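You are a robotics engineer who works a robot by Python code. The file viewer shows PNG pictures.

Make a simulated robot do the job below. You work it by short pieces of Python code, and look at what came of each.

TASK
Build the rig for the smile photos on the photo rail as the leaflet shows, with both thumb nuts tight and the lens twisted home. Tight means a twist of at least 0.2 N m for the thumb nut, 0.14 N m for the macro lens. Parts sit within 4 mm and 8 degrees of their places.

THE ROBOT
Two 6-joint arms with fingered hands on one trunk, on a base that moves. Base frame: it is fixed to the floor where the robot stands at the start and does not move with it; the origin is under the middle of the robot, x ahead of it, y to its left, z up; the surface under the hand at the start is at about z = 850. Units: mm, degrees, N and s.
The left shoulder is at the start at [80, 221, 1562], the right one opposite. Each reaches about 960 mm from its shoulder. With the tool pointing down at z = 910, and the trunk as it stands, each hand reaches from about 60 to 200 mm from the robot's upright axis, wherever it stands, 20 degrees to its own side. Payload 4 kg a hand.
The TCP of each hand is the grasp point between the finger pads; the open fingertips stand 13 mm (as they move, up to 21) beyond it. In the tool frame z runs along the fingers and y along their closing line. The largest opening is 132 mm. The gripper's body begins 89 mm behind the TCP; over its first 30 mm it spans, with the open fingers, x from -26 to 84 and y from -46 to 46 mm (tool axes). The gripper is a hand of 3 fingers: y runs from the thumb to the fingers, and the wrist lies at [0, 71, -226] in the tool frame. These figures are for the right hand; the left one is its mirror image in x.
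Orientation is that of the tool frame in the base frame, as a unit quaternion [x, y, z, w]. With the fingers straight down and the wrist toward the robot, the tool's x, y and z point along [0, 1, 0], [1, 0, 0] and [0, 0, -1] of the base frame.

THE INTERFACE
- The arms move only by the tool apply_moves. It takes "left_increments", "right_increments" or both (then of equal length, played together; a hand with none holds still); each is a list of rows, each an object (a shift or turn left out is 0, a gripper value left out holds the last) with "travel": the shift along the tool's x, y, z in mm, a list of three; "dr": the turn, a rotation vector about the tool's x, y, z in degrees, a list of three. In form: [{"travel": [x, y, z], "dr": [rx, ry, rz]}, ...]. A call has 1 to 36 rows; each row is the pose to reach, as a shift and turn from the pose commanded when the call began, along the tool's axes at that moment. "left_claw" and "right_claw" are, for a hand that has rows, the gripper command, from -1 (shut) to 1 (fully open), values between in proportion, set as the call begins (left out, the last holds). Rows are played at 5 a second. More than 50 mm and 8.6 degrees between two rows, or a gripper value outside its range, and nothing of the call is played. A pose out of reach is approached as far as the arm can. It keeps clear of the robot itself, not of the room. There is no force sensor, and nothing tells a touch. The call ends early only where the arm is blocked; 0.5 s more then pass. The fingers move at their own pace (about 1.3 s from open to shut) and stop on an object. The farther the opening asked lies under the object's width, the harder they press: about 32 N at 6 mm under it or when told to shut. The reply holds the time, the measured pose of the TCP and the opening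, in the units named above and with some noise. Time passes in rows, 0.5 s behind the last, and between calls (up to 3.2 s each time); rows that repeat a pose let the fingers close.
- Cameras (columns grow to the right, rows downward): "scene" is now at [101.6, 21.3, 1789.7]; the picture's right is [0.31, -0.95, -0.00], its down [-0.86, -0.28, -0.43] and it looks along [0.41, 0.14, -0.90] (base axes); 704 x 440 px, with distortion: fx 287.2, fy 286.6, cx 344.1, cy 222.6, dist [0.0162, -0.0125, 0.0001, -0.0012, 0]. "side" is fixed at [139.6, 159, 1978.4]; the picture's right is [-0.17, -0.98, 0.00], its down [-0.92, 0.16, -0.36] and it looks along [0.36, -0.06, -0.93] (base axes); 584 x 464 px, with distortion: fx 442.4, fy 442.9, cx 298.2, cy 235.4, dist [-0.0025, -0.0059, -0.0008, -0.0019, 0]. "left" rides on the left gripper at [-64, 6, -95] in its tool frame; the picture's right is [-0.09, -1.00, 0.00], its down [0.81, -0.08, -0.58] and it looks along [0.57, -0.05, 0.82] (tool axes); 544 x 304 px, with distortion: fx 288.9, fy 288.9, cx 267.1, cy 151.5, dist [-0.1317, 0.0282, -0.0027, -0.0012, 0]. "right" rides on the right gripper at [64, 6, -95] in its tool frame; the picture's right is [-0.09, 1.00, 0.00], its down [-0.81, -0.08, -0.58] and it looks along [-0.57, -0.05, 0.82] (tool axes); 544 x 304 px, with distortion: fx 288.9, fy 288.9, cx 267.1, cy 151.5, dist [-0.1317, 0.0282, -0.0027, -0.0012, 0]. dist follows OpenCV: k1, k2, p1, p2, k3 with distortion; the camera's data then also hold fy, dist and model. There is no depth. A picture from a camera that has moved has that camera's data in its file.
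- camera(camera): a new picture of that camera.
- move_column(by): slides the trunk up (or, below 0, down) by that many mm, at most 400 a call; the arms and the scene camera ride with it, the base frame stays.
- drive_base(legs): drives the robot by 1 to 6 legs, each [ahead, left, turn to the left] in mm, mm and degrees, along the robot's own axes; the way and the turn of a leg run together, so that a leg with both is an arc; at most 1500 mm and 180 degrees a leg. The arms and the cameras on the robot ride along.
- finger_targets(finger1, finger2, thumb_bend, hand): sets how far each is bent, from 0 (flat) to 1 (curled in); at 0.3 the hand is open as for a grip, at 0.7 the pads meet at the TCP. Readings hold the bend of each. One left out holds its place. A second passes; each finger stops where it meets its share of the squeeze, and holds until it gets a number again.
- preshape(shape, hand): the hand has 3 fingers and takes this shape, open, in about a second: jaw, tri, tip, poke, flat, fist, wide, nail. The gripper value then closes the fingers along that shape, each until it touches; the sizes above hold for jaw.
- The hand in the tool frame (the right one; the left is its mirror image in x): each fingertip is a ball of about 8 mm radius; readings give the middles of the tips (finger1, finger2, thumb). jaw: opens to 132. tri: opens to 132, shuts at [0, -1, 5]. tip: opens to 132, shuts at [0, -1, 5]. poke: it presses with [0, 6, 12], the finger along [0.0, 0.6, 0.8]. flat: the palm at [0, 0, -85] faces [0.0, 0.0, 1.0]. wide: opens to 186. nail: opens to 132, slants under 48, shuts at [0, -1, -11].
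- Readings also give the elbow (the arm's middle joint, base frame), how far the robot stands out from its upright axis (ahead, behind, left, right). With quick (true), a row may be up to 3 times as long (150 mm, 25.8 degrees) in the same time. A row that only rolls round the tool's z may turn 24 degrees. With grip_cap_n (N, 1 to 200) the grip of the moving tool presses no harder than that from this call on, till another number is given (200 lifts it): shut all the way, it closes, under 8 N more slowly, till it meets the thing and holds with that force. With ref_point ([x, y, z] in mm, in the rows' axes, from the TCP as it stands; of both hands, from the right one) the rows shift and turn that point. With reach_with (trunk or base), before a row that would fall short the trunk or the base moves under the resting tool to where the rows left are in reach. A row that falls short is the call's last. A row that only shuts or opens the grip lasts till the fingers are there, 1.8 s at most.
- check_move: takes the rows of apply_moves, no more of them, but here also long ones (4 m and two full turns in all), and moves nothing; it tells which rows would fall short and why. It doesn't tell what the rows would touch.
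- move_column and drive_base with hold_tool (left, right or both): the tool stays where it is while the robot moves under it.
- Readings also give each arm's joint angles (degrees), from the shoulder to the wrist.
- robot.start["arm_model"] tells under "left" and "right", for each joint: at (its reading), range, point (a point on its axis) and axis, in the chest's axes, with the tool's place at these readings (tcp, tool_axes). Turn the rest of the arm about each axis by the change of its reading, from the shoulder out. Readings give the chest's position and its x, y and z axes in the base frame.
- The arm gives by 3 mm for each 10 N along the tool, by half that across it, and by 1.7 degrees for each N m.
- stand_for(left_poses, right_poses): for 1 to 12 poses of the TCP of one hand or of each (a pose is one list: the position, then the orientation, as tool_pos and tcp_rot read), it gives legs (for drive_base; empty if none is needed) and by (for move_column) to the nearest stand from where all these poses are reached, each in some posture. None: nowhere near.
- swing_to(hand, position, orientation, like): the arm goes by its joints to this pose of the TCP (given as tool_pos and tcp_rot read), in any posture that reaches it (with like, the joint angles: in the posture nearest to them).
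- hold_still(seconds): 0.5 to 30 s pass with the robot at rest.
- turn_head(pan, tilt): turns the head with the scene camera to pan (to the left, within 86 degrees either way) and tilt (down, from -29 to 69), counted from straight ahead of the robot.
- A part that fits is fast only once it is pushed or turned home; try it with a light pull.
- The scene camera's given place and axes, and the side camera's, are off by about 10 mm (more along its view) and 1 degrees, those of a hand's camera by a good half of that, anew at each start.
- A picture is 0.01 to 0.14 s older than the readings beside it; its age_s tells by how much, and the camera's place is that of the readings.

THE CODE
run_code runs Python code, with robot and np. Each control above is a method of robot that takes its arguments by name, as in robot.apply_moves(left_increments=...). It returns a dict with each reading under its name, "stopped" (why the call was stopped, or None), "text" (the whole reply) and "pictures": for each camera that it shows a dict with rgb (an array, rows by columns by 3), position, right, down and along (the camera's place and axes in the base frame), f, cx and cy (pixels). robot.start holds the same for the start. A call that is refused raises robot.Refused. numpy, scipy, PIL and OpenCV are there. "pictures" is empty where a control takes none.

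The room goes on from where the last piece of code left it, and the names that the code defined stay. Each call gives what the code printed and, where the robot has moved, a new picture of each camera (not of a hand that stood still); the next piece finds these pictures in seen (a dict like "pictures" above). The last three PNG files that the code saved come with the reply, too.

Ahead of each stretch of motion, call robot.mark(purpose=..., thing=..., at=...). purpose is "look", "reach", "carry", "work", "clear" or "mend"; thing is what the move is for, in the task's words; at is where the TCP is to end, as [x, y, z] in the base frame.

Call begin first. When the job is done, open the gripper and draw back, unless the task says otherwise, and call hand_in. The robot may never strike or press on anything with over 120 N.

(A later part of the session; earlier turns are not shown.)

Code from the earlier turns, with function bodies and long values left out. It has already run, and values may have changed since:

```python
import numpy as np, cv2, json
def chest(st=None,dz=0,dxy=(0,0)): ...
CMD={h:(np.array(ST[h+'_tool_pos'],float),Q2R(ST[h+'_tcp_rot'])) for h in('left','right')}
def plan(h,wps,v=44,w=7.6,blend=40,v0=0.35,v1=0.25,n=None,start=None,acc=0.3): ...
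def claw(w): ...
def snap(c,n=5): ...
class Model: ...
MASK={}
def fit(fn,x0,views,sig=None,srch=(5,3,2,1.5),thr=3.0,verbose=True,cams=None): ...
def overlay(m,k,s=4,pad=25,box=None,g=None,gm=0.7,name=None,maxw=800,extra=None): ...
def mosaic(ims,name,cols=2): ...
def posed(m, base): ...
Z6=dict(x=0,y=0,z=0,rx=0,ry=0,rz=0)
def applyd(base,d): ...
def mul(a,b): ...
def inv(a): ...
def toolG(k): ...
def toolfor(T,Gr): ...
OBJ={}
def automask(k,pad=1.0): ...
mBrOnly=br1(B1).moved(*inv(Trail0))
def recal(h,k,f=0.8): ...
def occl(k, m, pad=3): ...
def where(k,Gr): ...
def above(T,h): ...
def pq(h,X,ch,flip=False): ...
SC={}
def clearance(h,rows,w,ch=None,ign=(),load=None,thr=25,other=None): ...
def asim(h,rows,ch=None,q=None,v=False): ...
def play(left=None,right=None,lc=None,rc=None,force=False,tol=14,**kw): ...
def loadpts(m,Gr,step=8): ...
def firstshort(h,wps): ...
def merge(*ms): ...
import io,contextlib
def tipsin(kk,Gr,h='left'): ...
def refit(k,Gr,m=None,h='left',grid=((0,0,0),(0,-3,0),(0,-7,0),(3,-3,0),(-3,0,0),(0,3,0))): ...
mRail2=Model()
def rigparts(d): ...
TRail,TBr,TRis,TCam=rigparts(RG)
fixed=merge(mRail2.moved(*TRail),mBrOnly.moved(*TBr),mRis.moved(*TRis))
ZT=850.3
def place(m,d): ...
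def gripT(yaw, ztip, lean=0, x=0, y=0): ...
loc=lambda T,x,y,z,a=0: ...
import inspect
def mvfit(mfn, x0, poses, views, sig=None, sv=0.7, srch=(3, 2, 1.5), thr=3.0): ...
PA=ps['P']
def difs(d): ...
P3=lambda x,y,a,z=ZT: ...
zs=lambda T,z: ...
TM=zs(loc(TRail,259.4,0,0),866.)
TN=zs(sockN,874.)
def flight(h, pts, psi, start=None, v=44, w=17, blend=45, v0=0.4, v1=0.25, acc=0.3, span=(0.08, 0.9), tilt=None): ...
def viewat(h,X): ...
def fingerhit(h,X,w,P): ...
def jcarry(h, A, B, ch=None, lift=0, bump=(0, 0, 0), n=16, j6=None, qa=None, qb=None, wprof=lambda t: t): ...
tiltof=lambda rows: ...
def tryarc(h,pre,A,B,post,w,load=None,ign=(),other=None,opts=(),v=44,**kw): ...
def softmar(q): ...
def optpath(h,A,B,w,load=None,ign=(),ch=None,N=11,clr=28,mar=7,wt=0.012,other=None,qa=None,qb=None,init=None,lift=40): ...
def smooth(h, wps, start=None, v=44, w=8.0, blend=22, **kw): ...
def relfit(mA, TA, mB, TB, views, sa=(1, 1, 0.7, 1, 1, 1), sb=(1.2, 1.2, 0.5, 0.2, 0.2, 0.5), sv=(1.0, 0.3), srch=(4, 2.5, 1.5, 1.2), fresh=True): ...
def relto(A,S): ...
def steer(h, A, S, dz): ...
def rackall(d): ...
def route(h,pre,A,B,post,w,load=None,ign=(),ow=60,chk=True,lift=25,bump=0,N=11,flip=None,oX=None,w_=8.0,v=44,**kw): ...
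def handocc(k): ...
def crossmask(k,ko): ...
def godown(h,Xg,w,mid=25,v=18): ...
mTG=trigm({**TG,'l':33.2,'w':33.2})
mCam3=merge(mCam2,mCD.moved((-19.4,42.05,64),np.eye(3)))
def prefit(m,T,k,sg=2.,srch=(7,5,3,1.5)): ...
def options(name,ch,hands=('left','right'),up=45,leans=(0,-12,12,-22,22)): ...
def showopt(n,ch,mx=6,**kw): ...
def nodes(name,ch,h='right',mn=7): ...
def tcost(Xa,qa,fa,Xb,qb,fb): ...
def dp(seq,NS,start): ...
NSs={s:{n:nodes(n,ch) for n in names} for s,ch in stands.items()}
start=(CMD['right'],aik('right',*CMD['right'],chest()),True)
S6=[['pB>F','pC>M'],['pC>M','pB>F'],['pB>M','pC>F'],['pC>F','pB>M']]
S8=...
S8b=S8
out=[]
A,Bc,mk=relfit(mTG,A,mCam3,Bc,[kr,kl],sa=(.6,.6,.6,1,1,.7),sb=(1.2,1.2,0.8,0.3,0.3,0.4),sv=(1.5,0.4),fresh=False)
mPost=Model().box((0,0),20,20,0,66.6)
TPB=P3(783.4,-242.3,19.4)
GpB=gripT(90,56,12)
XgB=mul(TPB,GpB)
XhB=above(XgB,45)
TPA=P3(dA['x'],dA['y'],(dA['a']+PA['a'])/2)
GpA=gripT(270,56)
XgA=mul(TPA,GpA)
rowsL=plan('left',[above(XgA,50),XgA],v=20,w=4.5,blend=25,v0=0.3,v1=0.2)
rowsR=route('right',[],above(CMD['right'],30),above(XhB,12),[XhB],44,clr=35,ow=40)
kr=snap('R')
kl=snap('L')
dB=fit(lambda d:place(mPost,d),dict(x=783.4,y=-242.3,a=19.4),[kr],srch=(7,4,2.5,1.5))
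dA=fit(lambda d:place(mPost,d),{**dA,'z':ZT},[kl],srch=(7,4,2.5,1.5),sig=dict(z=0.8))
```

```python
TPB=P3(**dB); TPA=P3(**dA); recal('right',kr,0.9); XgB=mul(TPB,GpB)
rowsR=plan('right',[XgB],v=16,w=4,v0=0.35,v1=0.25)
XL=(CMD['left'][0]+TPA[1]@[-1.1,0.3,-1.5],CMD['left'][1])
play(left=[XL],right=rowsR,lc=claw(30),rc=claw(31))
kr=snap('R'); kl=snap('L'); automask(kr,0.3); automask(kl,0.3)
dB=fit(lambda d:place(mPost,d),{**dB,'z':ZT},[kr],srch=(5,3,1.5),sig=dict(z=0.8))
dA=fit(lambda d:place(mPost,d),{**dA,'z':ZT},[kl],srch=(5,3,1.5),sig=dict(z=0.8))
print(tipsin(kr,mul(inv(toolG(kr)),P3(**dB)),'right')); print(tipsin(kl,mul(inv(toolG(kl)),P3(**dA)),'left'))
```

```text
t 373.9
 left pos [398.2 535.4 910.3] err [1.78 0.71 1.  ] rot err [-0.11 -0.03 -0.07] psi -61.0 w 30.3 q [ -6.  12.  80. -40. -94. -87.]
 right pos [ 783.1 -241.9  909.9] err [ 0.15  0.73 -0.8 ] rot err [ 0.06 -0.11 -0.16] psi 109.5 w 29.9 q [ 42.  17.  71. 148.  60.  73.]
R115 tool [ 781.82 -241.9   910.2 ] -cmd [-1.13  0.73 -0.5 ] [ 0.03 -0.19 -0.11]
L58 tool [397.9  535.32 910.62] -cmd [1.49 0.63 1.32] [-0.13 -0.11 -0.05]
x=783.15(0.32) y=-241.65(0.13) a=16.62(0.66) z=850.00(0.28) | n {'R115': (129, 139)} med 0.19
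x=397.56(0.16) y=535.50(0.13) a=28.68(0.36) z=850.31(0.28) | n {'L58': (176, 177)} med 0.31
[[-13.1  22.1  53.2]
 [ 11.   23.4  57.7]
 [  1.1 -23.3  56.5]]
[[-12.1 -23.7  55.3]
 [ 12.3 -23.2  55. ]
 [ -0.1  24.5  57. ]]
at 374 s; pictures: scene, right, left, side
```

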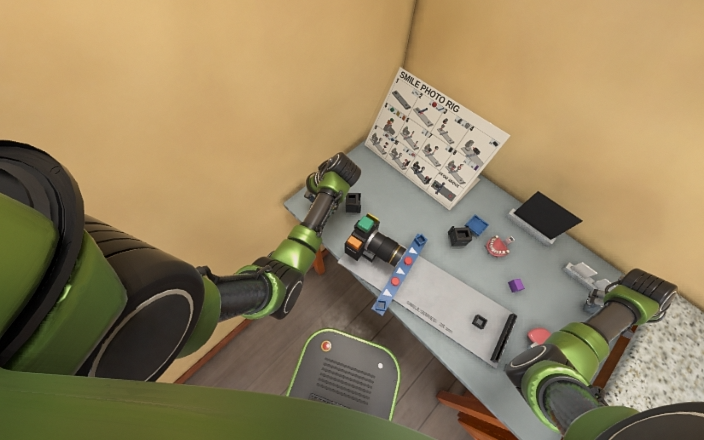

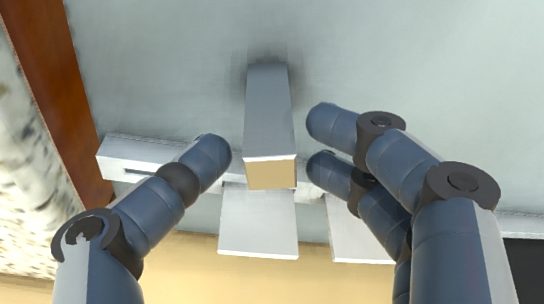

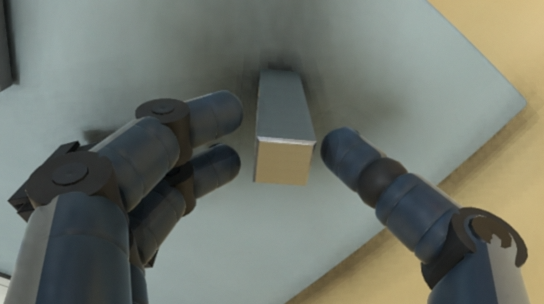

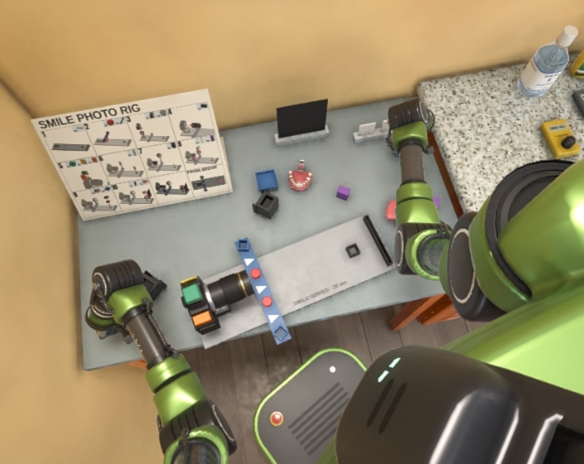

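```python
def postm(d):
    m=Model().box((0,0),d['w'],d['w'],0,d['h']); m.box((0,0),d['w']-2*d['c'],d['w']-2*d['c'],d['h'],d['h']+d['ch'],bot=False,vert=False); return m
PO,ps,mk=mvfit(postm,dict(w=20.,h=66.5,c=1.2,ch=1.2),{'A':{k:dA[k] for k in'xya'},'B':dict(x=783.5,y=-242.,a=19.4)},{'L57':'A','L58':'A','L56':'A','R114':'B','R115':'B'},sig=dict(w=.3,h=1,c=.4,ch=.4),srch=(2,1.5,1.0))
mPost=postm(PO)
play(left=[CMD['left']],right=[CMD['right']],lc=-1,rc=-1,grip_cap_n=16)
kr=snap('R'); kl=snap('L')
GrPB=refit(kr,mul(inv(toolG(kr)),P3(dB['x'],dB['y'],ps['B']['a'])),mPost,'right',grid=((0,0,0),(0,0,3),(0,0,-3),(2,0,0),(-2,0,0)))
GrPA=refit(kl,mul(inv(toolG(kl)),P3(**dA)),mPost,'left',grid=((0,0,0),(0,0,3),(0,0,-3),(2,0,0),(-2,0,0)))
TnB=where(kr,GrPB); print(tipsin(kr,GrPB,'right')); TnA=where(kl,GrPA); print(tipsin(kl,GrPA,'left'))
mosaic([overlay(mPost.moved(*TnB),kr+'h',s=6),overlay(mPost.moved(*TnA),kl+'h',s=6)],'a.png')
```

```text
w=20.04(0.07) h=66.33(0.22) c=1.01(0.04) ch=1.19(0.08) Ax=397.57(0.43) Ay=535.46(0.41) Aa=28.32(0.23) Bx=783.42(0.55) By=-241.78(0.50) Ba=19.61(0.37) | n {'L57': (214, 237), 'L58': (227, 241), 'L56': (120, 127), 'R114': (136, 145), 'R115': (169, 174)} med 0.16

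t 375.3
 left pos [398.2 535.4 910.3] err [1.78 0.71 1.  ] rot err [-0.08 -0.14 -0.07] psi -61.0 w 16.9 q [ -6.  12.  80. -40. -94. -87.]
 right pos [ 783.  -241.8  909.8] err [ 0.05  0.83 -0.9 ] rot err [ 0.06 -0.11 -0.16] psi 109.5 w 16.5 q [ 42.  17.  71. 148.  60.  73.]
R116 tool [ 781.73 -241.8   910.11] -cmd [-1.22  0.84 -0.59] [ 0.03 -0.2  -0.11]
L59 tool [397.96 535.37 910.58] -cmd [1.54 0.68 1.28] [-0.12 -0.15 -0.04]
score 0.89
x=0.05(0.29) y=-0.01(0.22) z=-0.02(0.36) rx=-0.01(0.20) ry=-0.03(0.25) rz=-0.14(0.71) | n {'R116h': (117, 120)} med 0.13
score 0.93
x=-0.01(0.18) y=-0.00(0.21) z=0.01(0.30) rx=-0.00(0.20) ry=-0.00(0.15) rz=0.01(0.54) | n {'L59h': (133, 133)} med 0.15
  part [ 784.09 -242.8   850.6 ] [16.36 -0.41 -2.77]
[[-13.2  14.9  52.7]
 [ 10.2  15.9  57.3]
 [ -0.4 -15.7  54.9]]
  part [396.54 537.25 851.13] [28.52  0.21  3.28]
[[-11.4 -15.   55.3]
 [ 13.  -15.4  55.2]
 [  0.3  15.6  55.2]]
at 375 s; pictures: scene, right, left, side, a.png
```

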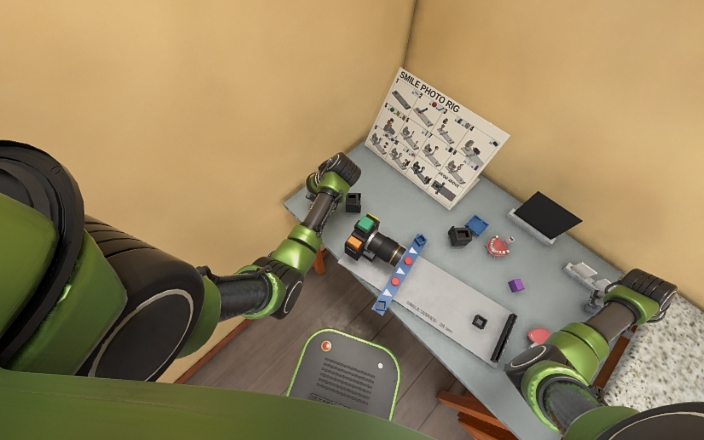

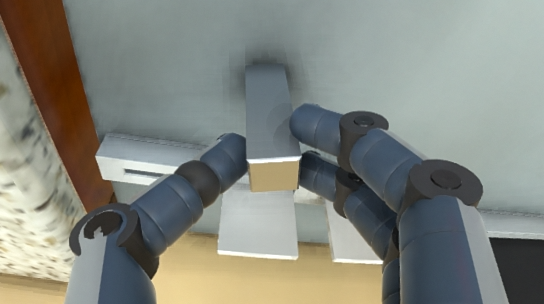

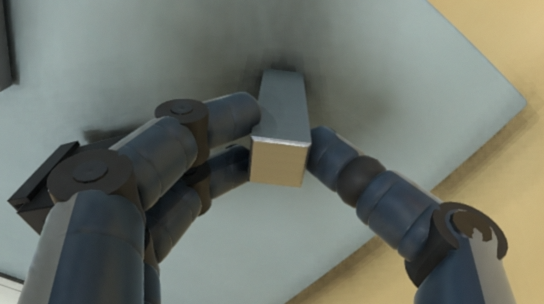

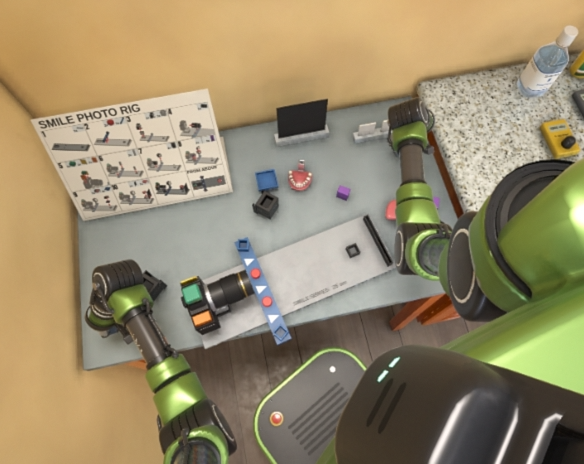

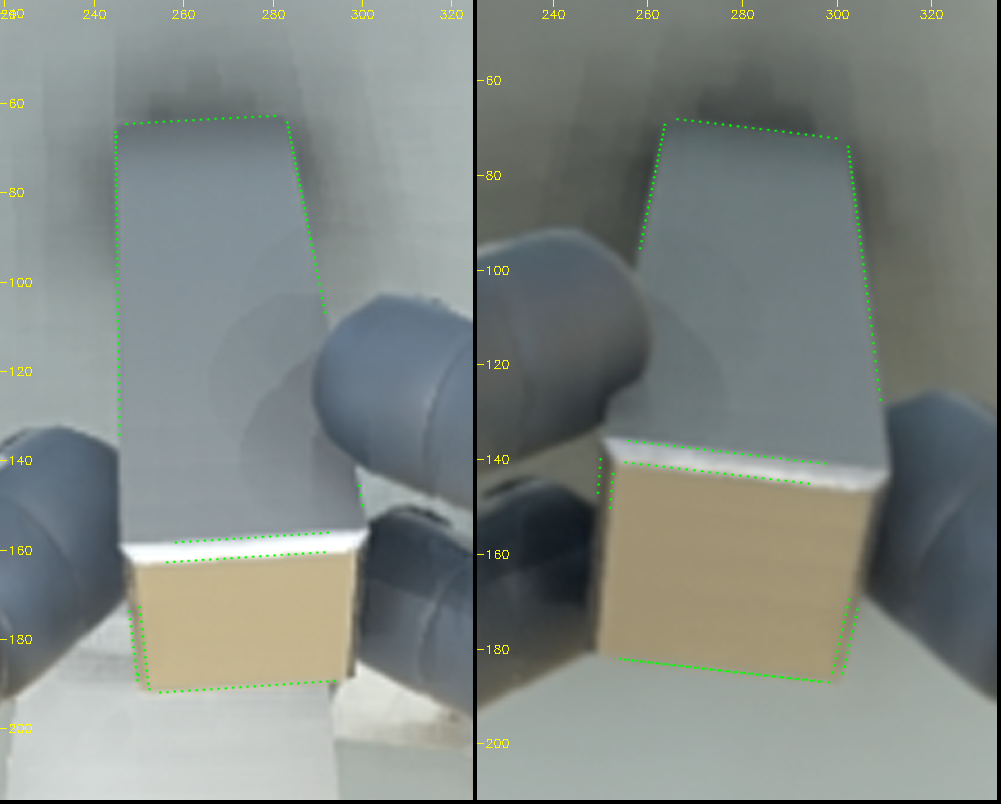

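```python
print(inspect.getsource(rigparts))
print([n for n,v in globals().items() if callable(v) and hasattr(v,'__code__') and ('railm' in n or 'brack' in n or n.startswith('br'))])
print({k:v for k,v in OBJ['br1'][1].items()}); print(OBJ['rail'][1])
del SC['postA'],SC['postB']
recal('right',kr,0.8); recal('left',kl,0.8)
TSN=loc(TN,0,0,0,0); TSM=loc(TM,0,0,0,90)
BL=toolfor(zs(TSN,892.3+14),GrPA); BR=toolfor(zs(TSM,884.2+14),GrPB)
print(BL[0],pq('left',BL,chest()),BR[0],pq('right',BR,chest(),True))
rowsL=route('left',[],above(CMD['left'],25),above(BL,14),[BL],17,loadpts(mPost,GrPA),clr=35,ow=17,chk=False,oX=BR)
rowsR=route('right',[],above(CMD['right'],25),above(BR,14),[BR],17,loadpts(mPost,GrPB),clr=35,ow=17,chk=False,oX=BL,N=8)
clearance('left',rowsL,17,other=(rowsR,17),thr=0)
```

```text
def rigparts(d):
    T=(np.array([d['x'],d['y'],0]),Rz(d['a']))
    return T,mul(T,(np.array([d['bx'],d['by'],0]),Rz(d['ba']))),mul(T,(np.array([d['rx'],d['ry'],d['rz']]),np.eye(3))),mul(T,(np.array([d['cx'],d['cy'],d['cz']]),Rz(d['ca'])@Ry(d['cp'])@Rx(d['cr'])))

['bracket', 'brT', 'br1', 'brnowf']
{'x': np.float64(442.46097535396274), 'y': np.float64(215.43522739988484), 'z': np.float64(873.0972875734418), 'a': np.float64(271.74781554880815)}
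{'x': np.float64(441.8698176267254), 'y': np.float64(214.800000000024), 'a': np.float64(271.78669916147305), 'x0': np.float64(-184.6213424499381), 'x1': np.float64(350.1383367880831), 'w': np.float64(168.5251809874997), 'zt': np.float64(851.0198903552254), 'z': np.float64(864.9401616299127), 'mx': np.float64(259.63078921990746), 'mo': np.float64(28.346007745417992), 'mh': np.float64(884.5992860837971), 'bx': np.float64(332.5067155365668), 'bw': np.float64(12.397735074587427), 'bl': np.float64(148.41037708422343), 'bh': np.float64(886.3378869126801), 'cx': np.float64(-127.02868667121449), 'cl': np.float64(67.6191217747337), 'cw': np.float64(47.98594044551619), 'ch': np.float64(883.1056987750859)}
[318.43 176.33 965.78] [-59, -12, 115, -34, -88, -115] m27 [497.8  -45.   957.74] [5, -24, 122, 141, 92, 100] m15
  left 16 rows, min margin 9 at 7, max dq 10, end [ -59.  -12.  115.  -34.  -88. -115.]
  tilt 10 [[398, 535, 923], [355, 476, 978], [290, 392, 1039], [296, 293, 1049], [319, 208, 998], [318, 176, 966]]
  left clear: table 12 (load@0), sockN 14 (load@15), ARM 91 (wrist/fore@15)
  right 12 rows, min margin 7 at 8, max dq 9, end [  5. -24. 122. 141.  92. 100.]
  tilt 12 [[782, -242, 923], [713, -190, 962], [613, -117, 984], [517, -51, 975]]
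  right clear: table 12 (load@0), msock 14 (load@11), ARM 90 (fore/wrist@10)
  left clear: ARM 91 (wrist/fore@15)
at 375 s; pictures: none, as the robot has not moved
```

```python
print(firstshort('left',rowsL),firstshort('right',rowsR))
robot.mark(purpose='carry',thing='grey posts',at=toolfor(TSN,GrPA)[0].round().tolist())
play(left=rowsL,right=rowsR)
kr=snap('R'); kl=snap('L')
GrPB=refit(kr,GrPB,mPost,'right',grid=((0,0,0),(2,0,0),(-2,0,0))); GrPA=refit(kl,GrPA,mPost,'left',grid=((0,0,0),(2,0,0),(-2,0,0)))
TnB=where(kr,GrPB); TnA=where(kl,GrPA)
mosaic([overlay(fixed,kr,s=5,box=(190,0,350,130),extra=mPost.moved(*TnB)),overlay(fixed,kl,s=5,box=(200,0,360,130),extra=mPost.moved(*TnA))],'a.png')
```

```text
(None, '') (None, '')
t 379.8
 left pos [320.6 174.9 965.2] err [ 2.17 -1.43 -0.58] rot err [-0.17  0.1   0.19] psi -140.1 w 16.0 q [ -60.  -12.  115.  -34.  -89. -114.]
 right pos [497.6 -47.5 956.9] err [-0.2  -2.5  -0.84] rot err [-0.23  0.24 -0.01] psi 106.7 w 15.6 q [  5. -25. 123. 142.  92.  99.]
R117 tool [497.44 -47.45 957.02] -cmd [-0.37 -2.45 -0.72] [-0.12  0.25  0.  ]
L60 tool [320.01 174.71 965.06] -cmd [ 1.57 -1.61 -0.72] [-0.15  0.12  0.17]
score 0.81
x=0.00(0.27) y=-0.01(0.23) z=0.03(0.38) rx=0.01(0.22) ry=-0.05(0.26) rz=-0.02(0.73) | n {'R117h': (118, 118)} med 0.17
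score 0.87
x=-0.01(0.21) y=-0.02(0.17) z=-0.02(0.31) rx=-0.00(0.16) ry=0.02(0.18) rz=-0.04(0.53) | n {'L60h': (135, 138)} med 0.17
  part [498.99 -45.82 897.1 ] [12.81  0.12  0.24]
  part [318.39 173.23 905.04] [-50.49   0.02  -1.93]
at 380 s; pictures: scene, right, left, side, a.png
```

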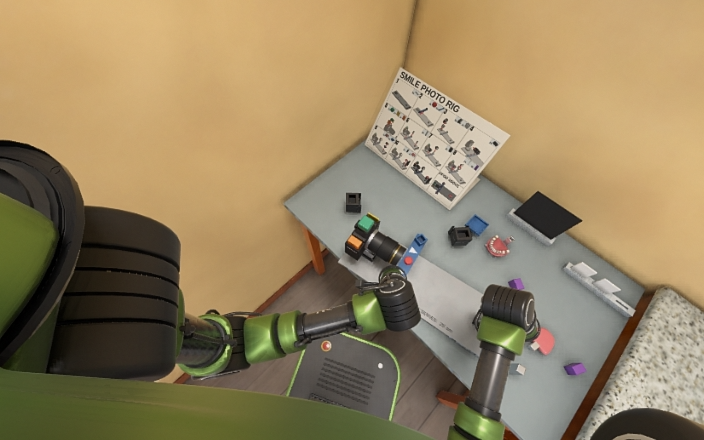

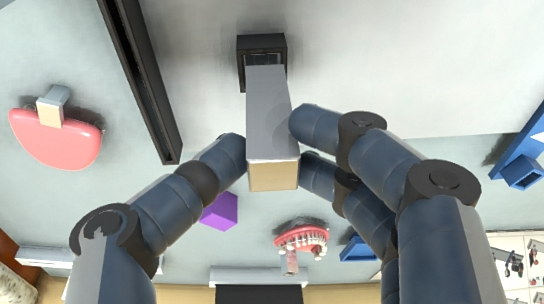

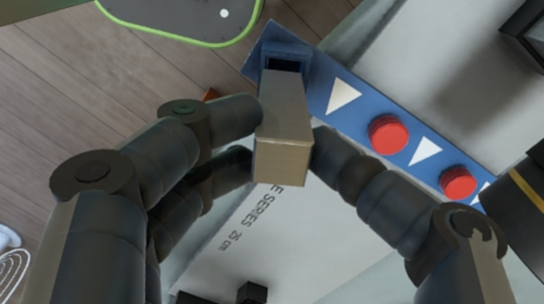

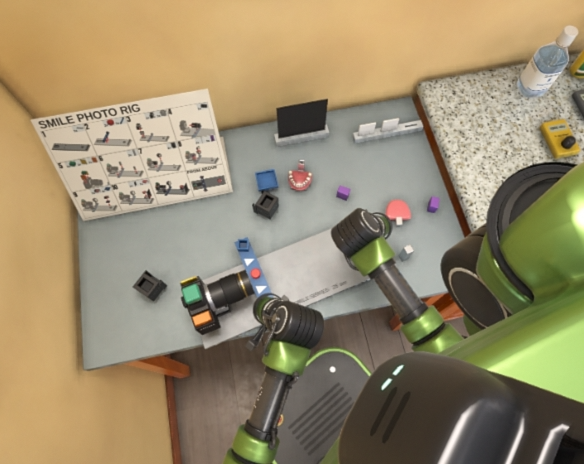

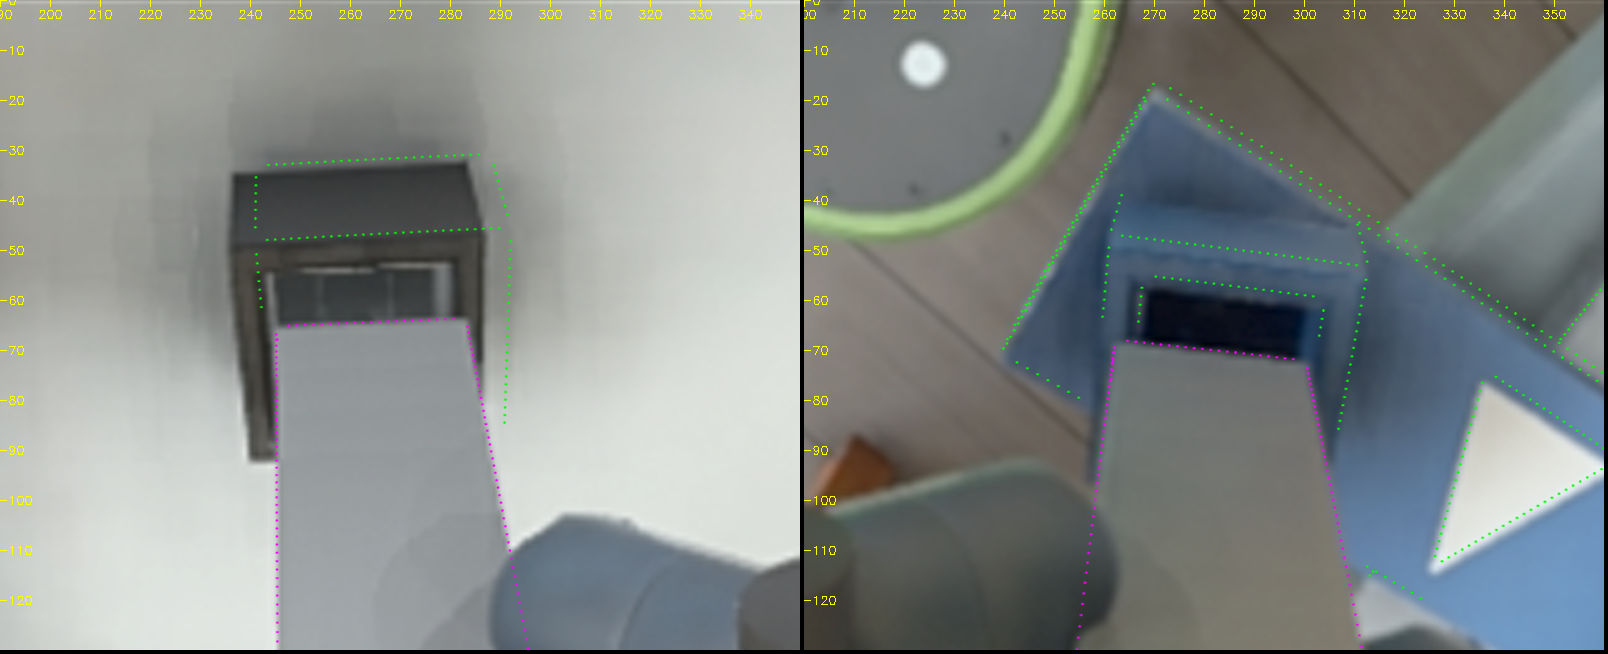

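```python
def sockm(h,mouth=22.6):
    m=Model().box((0,0),28.4,28.4,-h,0); m.rect((0,0),mouth,mouth,0); return m
TopM=zs(TSM,884.3); mSockM=sockm(19.7).moved(np.zeros(3),np.eye(3))
mSockM=merge(mSockM,mRail2.moved(*mul(inv(TopM),TRail)))
TopN=zs(TSN,892.4); mSockN=mBrOnly.moved(*mul(inv(TopN),TBr))
print(np.array([a for a,b in mSockN.seg]).round(1)[12:28].tolist())
def sockfit(h,k,mA,Gr,mB,TB,pre=True,sa=(.3,.3,.3,.4,.4,.6),sb=(1.5,1.5,0.5,0.15,0.15,0.5)):
    automask(k,0.3); Tn=mul(toolG(k),Gr)
    if pre:
        msk=MASK[k].copy(); occl(k,mA.moved(*Tn))
        with contextlib.redirect_stdout(io.StringIO()): dd=fit(posed(mB,TB),Z6,[k],sig=dict(x=3,y=3,z=0.5,rx=.1,ry=.1,rz=.5),srch=(8,5,3,1.5))
        TB=applyd(TB,dd); MASK[k]=msk
    return relfit(mA,Tn,mB,TB,[k],sa=sa,sb=sb,fresh=False,srch=(2.5,1.5,1.2))
AR,SR,mkR=sockfit('right',kr,mPost,GrPB,mSockM,TopM); relto(AR,SR); print(SR[0])
AL,SL,mkL=sockfit('left',kl,mPost,GrPA,mSockN,TopN); relto(AL,SL); print(SL[0])
mosaic([overlay(mkR(kr),kr,s=7,box=(210,10,330,130),maxw=850),overlay(mkL(kl),kl,s=7,box=(230,10,350,130),maxw=850)],'a.png')
```

```text
[[83.9, 229.5, -0.2], [102.4, 207.8, -0.2], [124.1, 226.3, -0.2], [105.6, 248.1, -0.2], [83.9, 229.5, -19.7], [102.4, 207.8, -19.7], [124.1, 226.3, -19.7], [105.6, 248.1, -19.7], [89.6, 229.1, -0.2], [102.9, 213.6, -0.2], [118.4, 226.8, -0.2], [105.1, 242.3, -0.2], [71.7, 149.5, -19.7], [72.1, 151.3, -19.7], [71.4, 153.0, -19.7], [70.0, 154.2, -19.7]]
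ax=0.00(0.18) bx=-0.21(0.14) ay=-0.00(0.15) by=0.01(0.06) az=-0.00(0.21) bz=0.22(0.18) arx=-0.01(0.16) brx=0.03(0.07) ary=0.02(0.19) bry=0.02(0.12) arz=-0.04(0.45) brz=0.04(0.08) | n {'R117': (672, 690)} med 0.24
  part in place frame [-0.56  0.83 11.79] [-0.78  0.15  0.16]
[499.73 -46.48 885.31]
ax=-0.00(0.16) bx=-0.02(0.10) ay=0.00(0.14) by=-0.00(0.09) az=-0.00(0.21) bz=-0.12(0.30) arx=-0.00(0.14) brx=0.07(0.13) ary=0.01(0.15) bry=-0.03(0.10) arz=-0.02(0.39) brz=-0.08(0.05) | n {'L60': (560, 706)} med 0.21
  part in place frame [ 1.11 -0.98 12.88] [ 0.32  0.01 -2.04]
[318.46 174.72 892.16]
at 380 s; pictures: a.png
```

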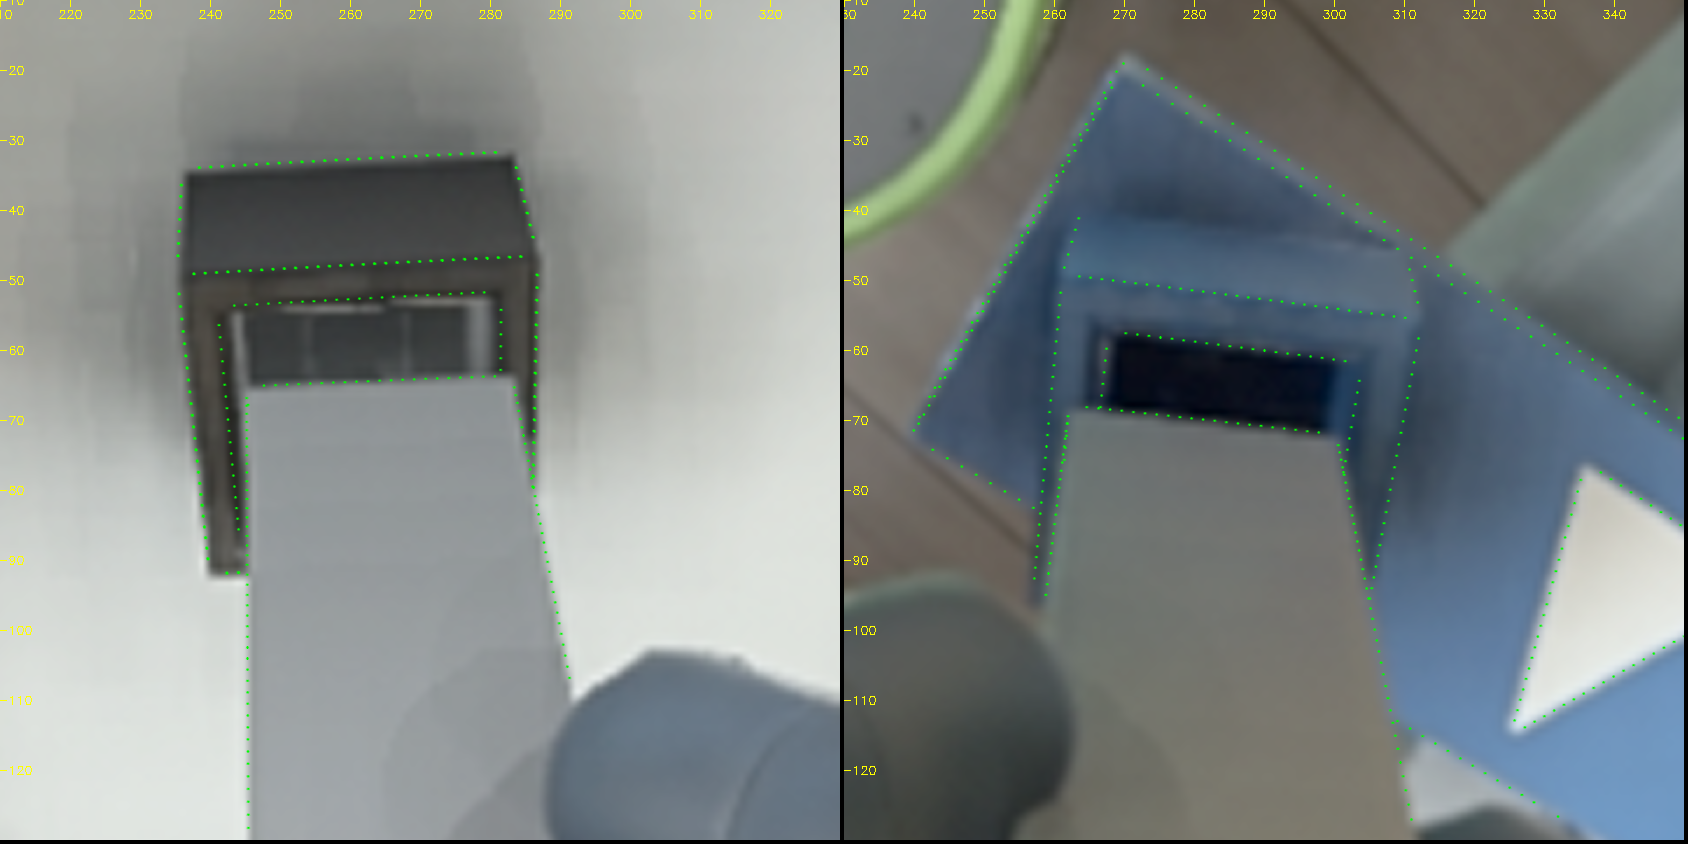

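```python
GrPB=mul(inv(toolG(kr)),AR); GrPA=mul(inv(toolG(kl)),AL)
rr=plan('right',[steer('right',AR,SR,2.2)],v=6,w=2,v0=0.6,v1=0.5); rl=plan('left',[steer('left',AL,SL,2.2)],v=6,w=2,v0=0.6,v1=0.5)
play(left=rl,right=rr)
kr=snap('R'); kl=snap('L')
AR,SR,mkR=sockfit('right',kr,mPost,GrPB,mSockM,SR); relto(AR,SR); print(SR[0])
AL,SL,mkL=sockfit('left',kl,mPost,GrPA,mSockN,SL); relto(AL,SL); print(SL[0])
mosaic([overlay(mkR(kr),kr,s=9,box=(220,25,310,105),maxw=850),overlay(mkL(kl),kl,s=9,box=(240,30,330,110),maxw=850)],'a.png')
```

```text
t 380.8
 left pos [316.9 175.9 953.8] err [ 0.07 -0.56 -1.33] rot err [-0.1   0.02  0.  ] psi -140.6 w 16.0 q [ -61.  -13.  114.  -36.  -86. -112.]
 right pos [499.9 -48.6 948.5] err [ 1.56 -3.05  0.36] rot err [-0.04  0.05  0.23] psi 107.7 w 15.6 q [  5. -25. 121. 141.  90.  99.]
R118 tool [499.61 -47.9  948.55] -cmd [ 1.26 -2.35  0.41] [-0.26  0.1   0.22]
L61 tool [316.64 175.79 954.54] -cmd [-0.19 -0.67 -0.59] [-0.15  0.04  0.01]
ax=-0.01(0.18) bx=0.04(0.11) ay=0.07(0.14) by=0.06(0.06) az=-0.01(0.21) bz=-0.03(0.15) arx=0.05(0.15) brx=-0.08(0.06) ary=0.09(0.19) bry=0.06(0.13) arz=-0.03(0.45) brz=-0.08(0.09) | n {'R118': (687, 697)} med 0.17
  part in place frame [0.99 0.01 3.19] [ 0.25 -0.16  0.08]
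[500.49 -46.7  885.43]
ax=0.11(0.16) bx=0.00(0.11) ay=-0.10(0.15) by=-0.03(0.09) az=0.02(0.21) bz=-0.01(0.30) arx=-0.08(0.14) brx=0.06(0.14) ary=-0.09(0.15) bry=0.01(0.09) arz=0.03(0.40) brz=-0.00(0.04) | n {'L61': (560, 682)} med 0.20
  part in place frame [-1.14 -0.28  2.36] [-0.14 -0.22  0.03]
[317.82 174.87 892.14]
at 381 s; pictures: scene, right, left, side, a.png
```

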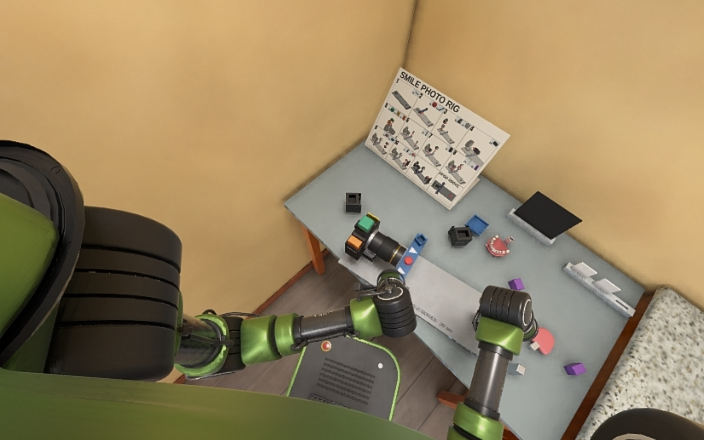

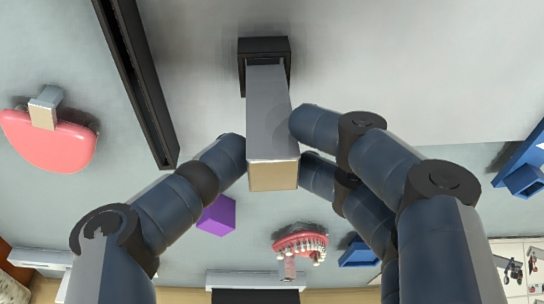

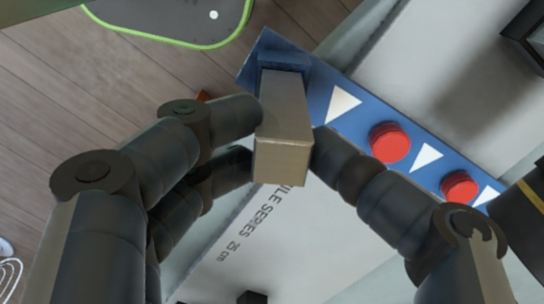

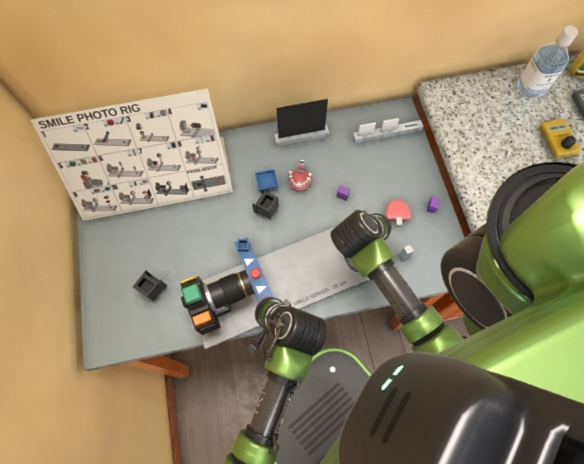

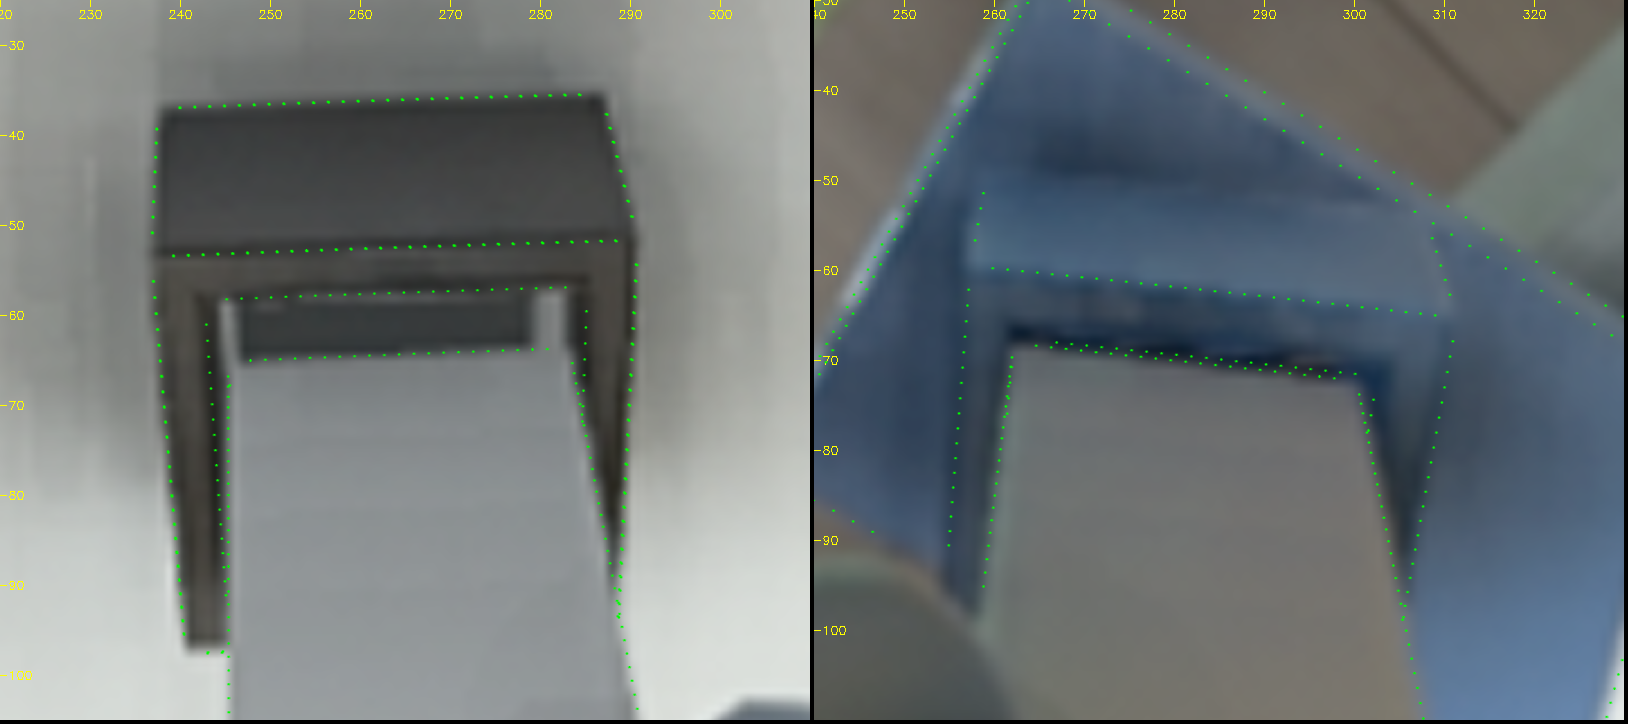

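```python
def feed(h,A,S,z0,z1,gain=0.8,v=4):
    r=mul(inv(S),A); S2=loc(S,r[0][0]*(1-gain),r[0][1]*(1-gain),0)
    Xa=steer(h,A,S2,z0); return [Xa]+plan(h,[steer(h,A,S2,z1)],start=Xa,v=v,v0=0.6,v1=0.7)
GrPB=mul(inv(toolG(kr)),AR); GrPA=mul(inv(toolG(kl)),AL); eR=toolG(kr)[0]-CMD['right'][0]; eL=toolG(kl)[0]-CMD['left'][0]
play(left=feed('left',AL,SL,1.8,-6),right=feed('right',AR,SR,2.2,-6))
kr=snap('R'); kl=snap('L'); print('give',toolG(kr)[0]-CMD['right'][0]-eR,toolG(kl)[0]-CMD['left'][0]-eL)
AR,SR,mkR=sockfit('right',kr,mPost,GrPB,mSockM,SR,sa=(.6,.6,1,1,1,1)); relto(AR,SR)
AL,SL,mkL=sockfit('left',kl,mPost,GrPA,mSockN,SL,sa=(.6,.6,1,1,1,1)); relto(AL,SL)
mosaic([overlay(mkR(kr),kr,s=5,box=(210,25,330,200),maxw=850),overlay(mkL(kl),kl,s=5,box=(230,25,350,200),maxw=850)],'a.png')
```

```text
t 382.2
 left pos [318.3 174.4 945.5] err [ 0.54 -1.33 -1.27] rot err [ 0.15  0.18 -0.14] psi -140.6 w 16.0 q [ -61.  -13.  113.  -36.  -86. -111.]
 right pos [498.5 -47.2 937.1] err [ 0.79 -1.58 -1.86] rot err [-0.13  0.01  0.01] psi 107.3 w 15.6 q [  5. -25. 120. 141.  89. 101.]
R119 tool [498.06 -47.46 938.63] -cmd [ 0.35 -1.84 -0.33] [-0.16 -0.02  0.02]
L62 tool [318.06 174.97 946.24] -cmd [ 0.3  -0.77 -0.53] [ 0.08  0.14 -0.1 ]
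give [-0.91  0.51 -0.73] [ 0.49 -0.1   0.06]
ax=-0.25(0.43) bx=-0.05(0.11) ay=0.11(0.23) by=0.00(0.05) az=0.12(0.35) bz=0.05(0.14) arx=0.17(0.22) brx=0.02(0.07) ary=0.06(0.38) bry=-0.01(0.13) arz=-0.01(0.63) brz=0.03(0.10) | n {'R119': (577, 585)} med 0.19
  part in place frame [-0.28 -0.3  -7.09] [-0.26 -0.12  0.2 ]
ax=0.11(0.34) bx=-0.00(0.10) ay=0.52(0.29) by=-0.01(0.09) az=0.18(0.31) bz=-0.10(0.30) arx=0.39(0.23) brx=0.03(0.13) ary=-0.20(0.26) bry=-0.02(0.09) arz=-0.11(0.51) brz=-0.01(0.04) | n {'L62': (552, 658)} med 0.18
  part in place frame [-0.69  0.43 -5.52] [-0.21  0.4   0.42]
at 382 s; pictures: scene, right, left, side, a.png
```

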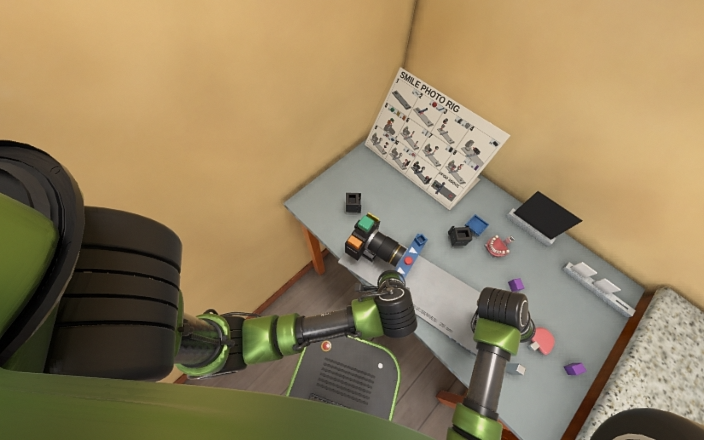

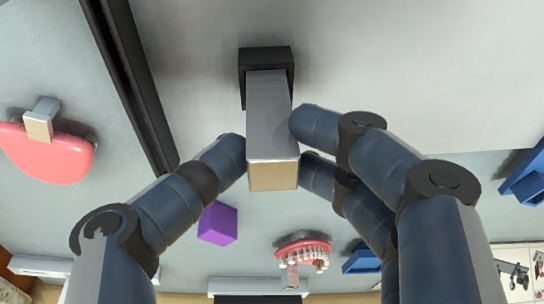

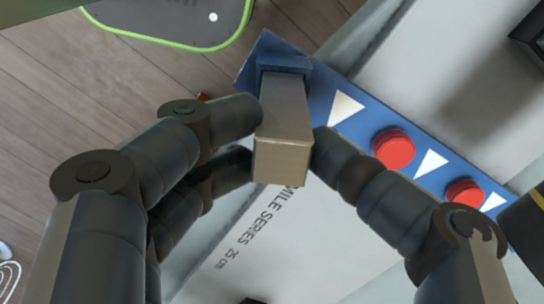

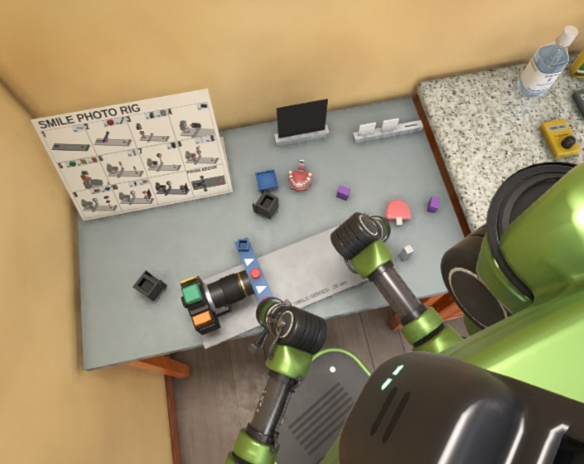

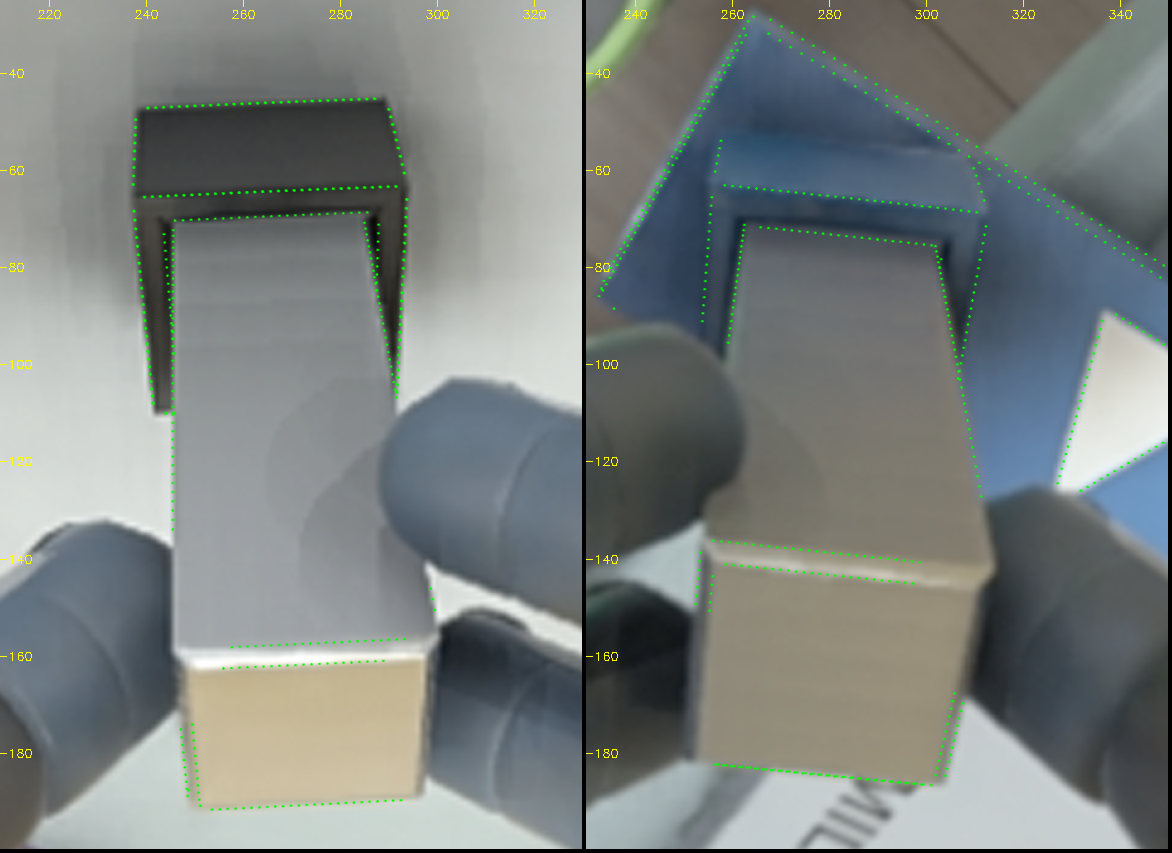

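```python
rr=plan('right',[above(CMD['right'],-13.6)],v=5,v0=0.7,v1=0.5); rl=plan('left',[above(CMD['left'],-14.3)],v=5,v0=0.7,v1=0.5)
play(left=rl,right=rr)
kr=snap('R'); kl=snap('L'); print('give',toolG(kr)[0]-CMD['right'][0]-eR,toolG(kl)[0]-CMD['left'][0]-eL)
AR,SR,mkR=sockfit('right',kr,mPost,GrPB,mSockM,SR,sa=(.6,.6,1,1,1,1)); relto(AR,SR)
AL,SL,mkL=sockfit('left',kl,mPost,GrPA,mSockN,SL,sa=(.6,.6,1,1,1,1)); relto(AL,SL)
mosaic([overlay(mkR(kr),kr,s=5,box=(210,25,330,200),maxw=850),overlay(mkL(kl),kl,s=5,box=(230,25,350,200),maxw=850)],'a.png')
```

```text
t 383.4
 left pos [318.2 175.7 932.1] err [ 0.44 -0.03 -0.37] rot err [ 0.1   0.08 -0.04] psi -140.5 w 16.0 q [ -61.  -13.  110.  -36.  -84. -110.]
 right pos [496.6 -46.1 924.5] err [-1.11 -0.48 -0.86] rot err [-0.22 -0.12 -0.  ] psi 107.2 w 15.7 q [  5. -25. 117. 141.  88. 102.]
R120 tool [497.02 -47.05 924.78] -cmd [-0.69 -1.43 -0.58] [-0.23 -0.02  0.01]
L63 tool [317.84 175.73 932.98] -cmd [ 0.08 -0.01  0.51] [ 0.13  0.07 -0.1 ]
give [-1.95  0.91 -0.99] [0.27 0.66 1.09]
ax=-0.22(0.47) bx=-0.06(0.11) ay=0.00(0.29) by=-0.05(0.05) az=0.30(0.35) bz=-0.11(0.12) arx=0.58(0.27) brx=0.03(0.07) ary=-0.02(0.38) bry=-0.05(0.13) arz=0.00(0.64) brz=0.01(0.10) | n {'R120': (559, 569)} med 0.21
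  part in place frame [ -0.1    0.12 -19.73] [-0.31 -0.2   0.45]
ax=0.05(0.41) bx=0.01(0.11) ay=0.59(0.35) by=0.00(0.09) az=0.28(0.33) bz=0.14(0.29) arx=0.46(0.28) brx=0.06(0.13) ary=0.03(0.31) bry=0.02(0.09) arz=0.06(0.52) brz=-0.00(0.04) | n {'L63': (533, 594)} med 0.18
  part in place frame [ -0.35   0.56 -19.21] [-0.08  0.55  0.3 ]
at 383 s; pictures: scene, right, left, side, a.png
```

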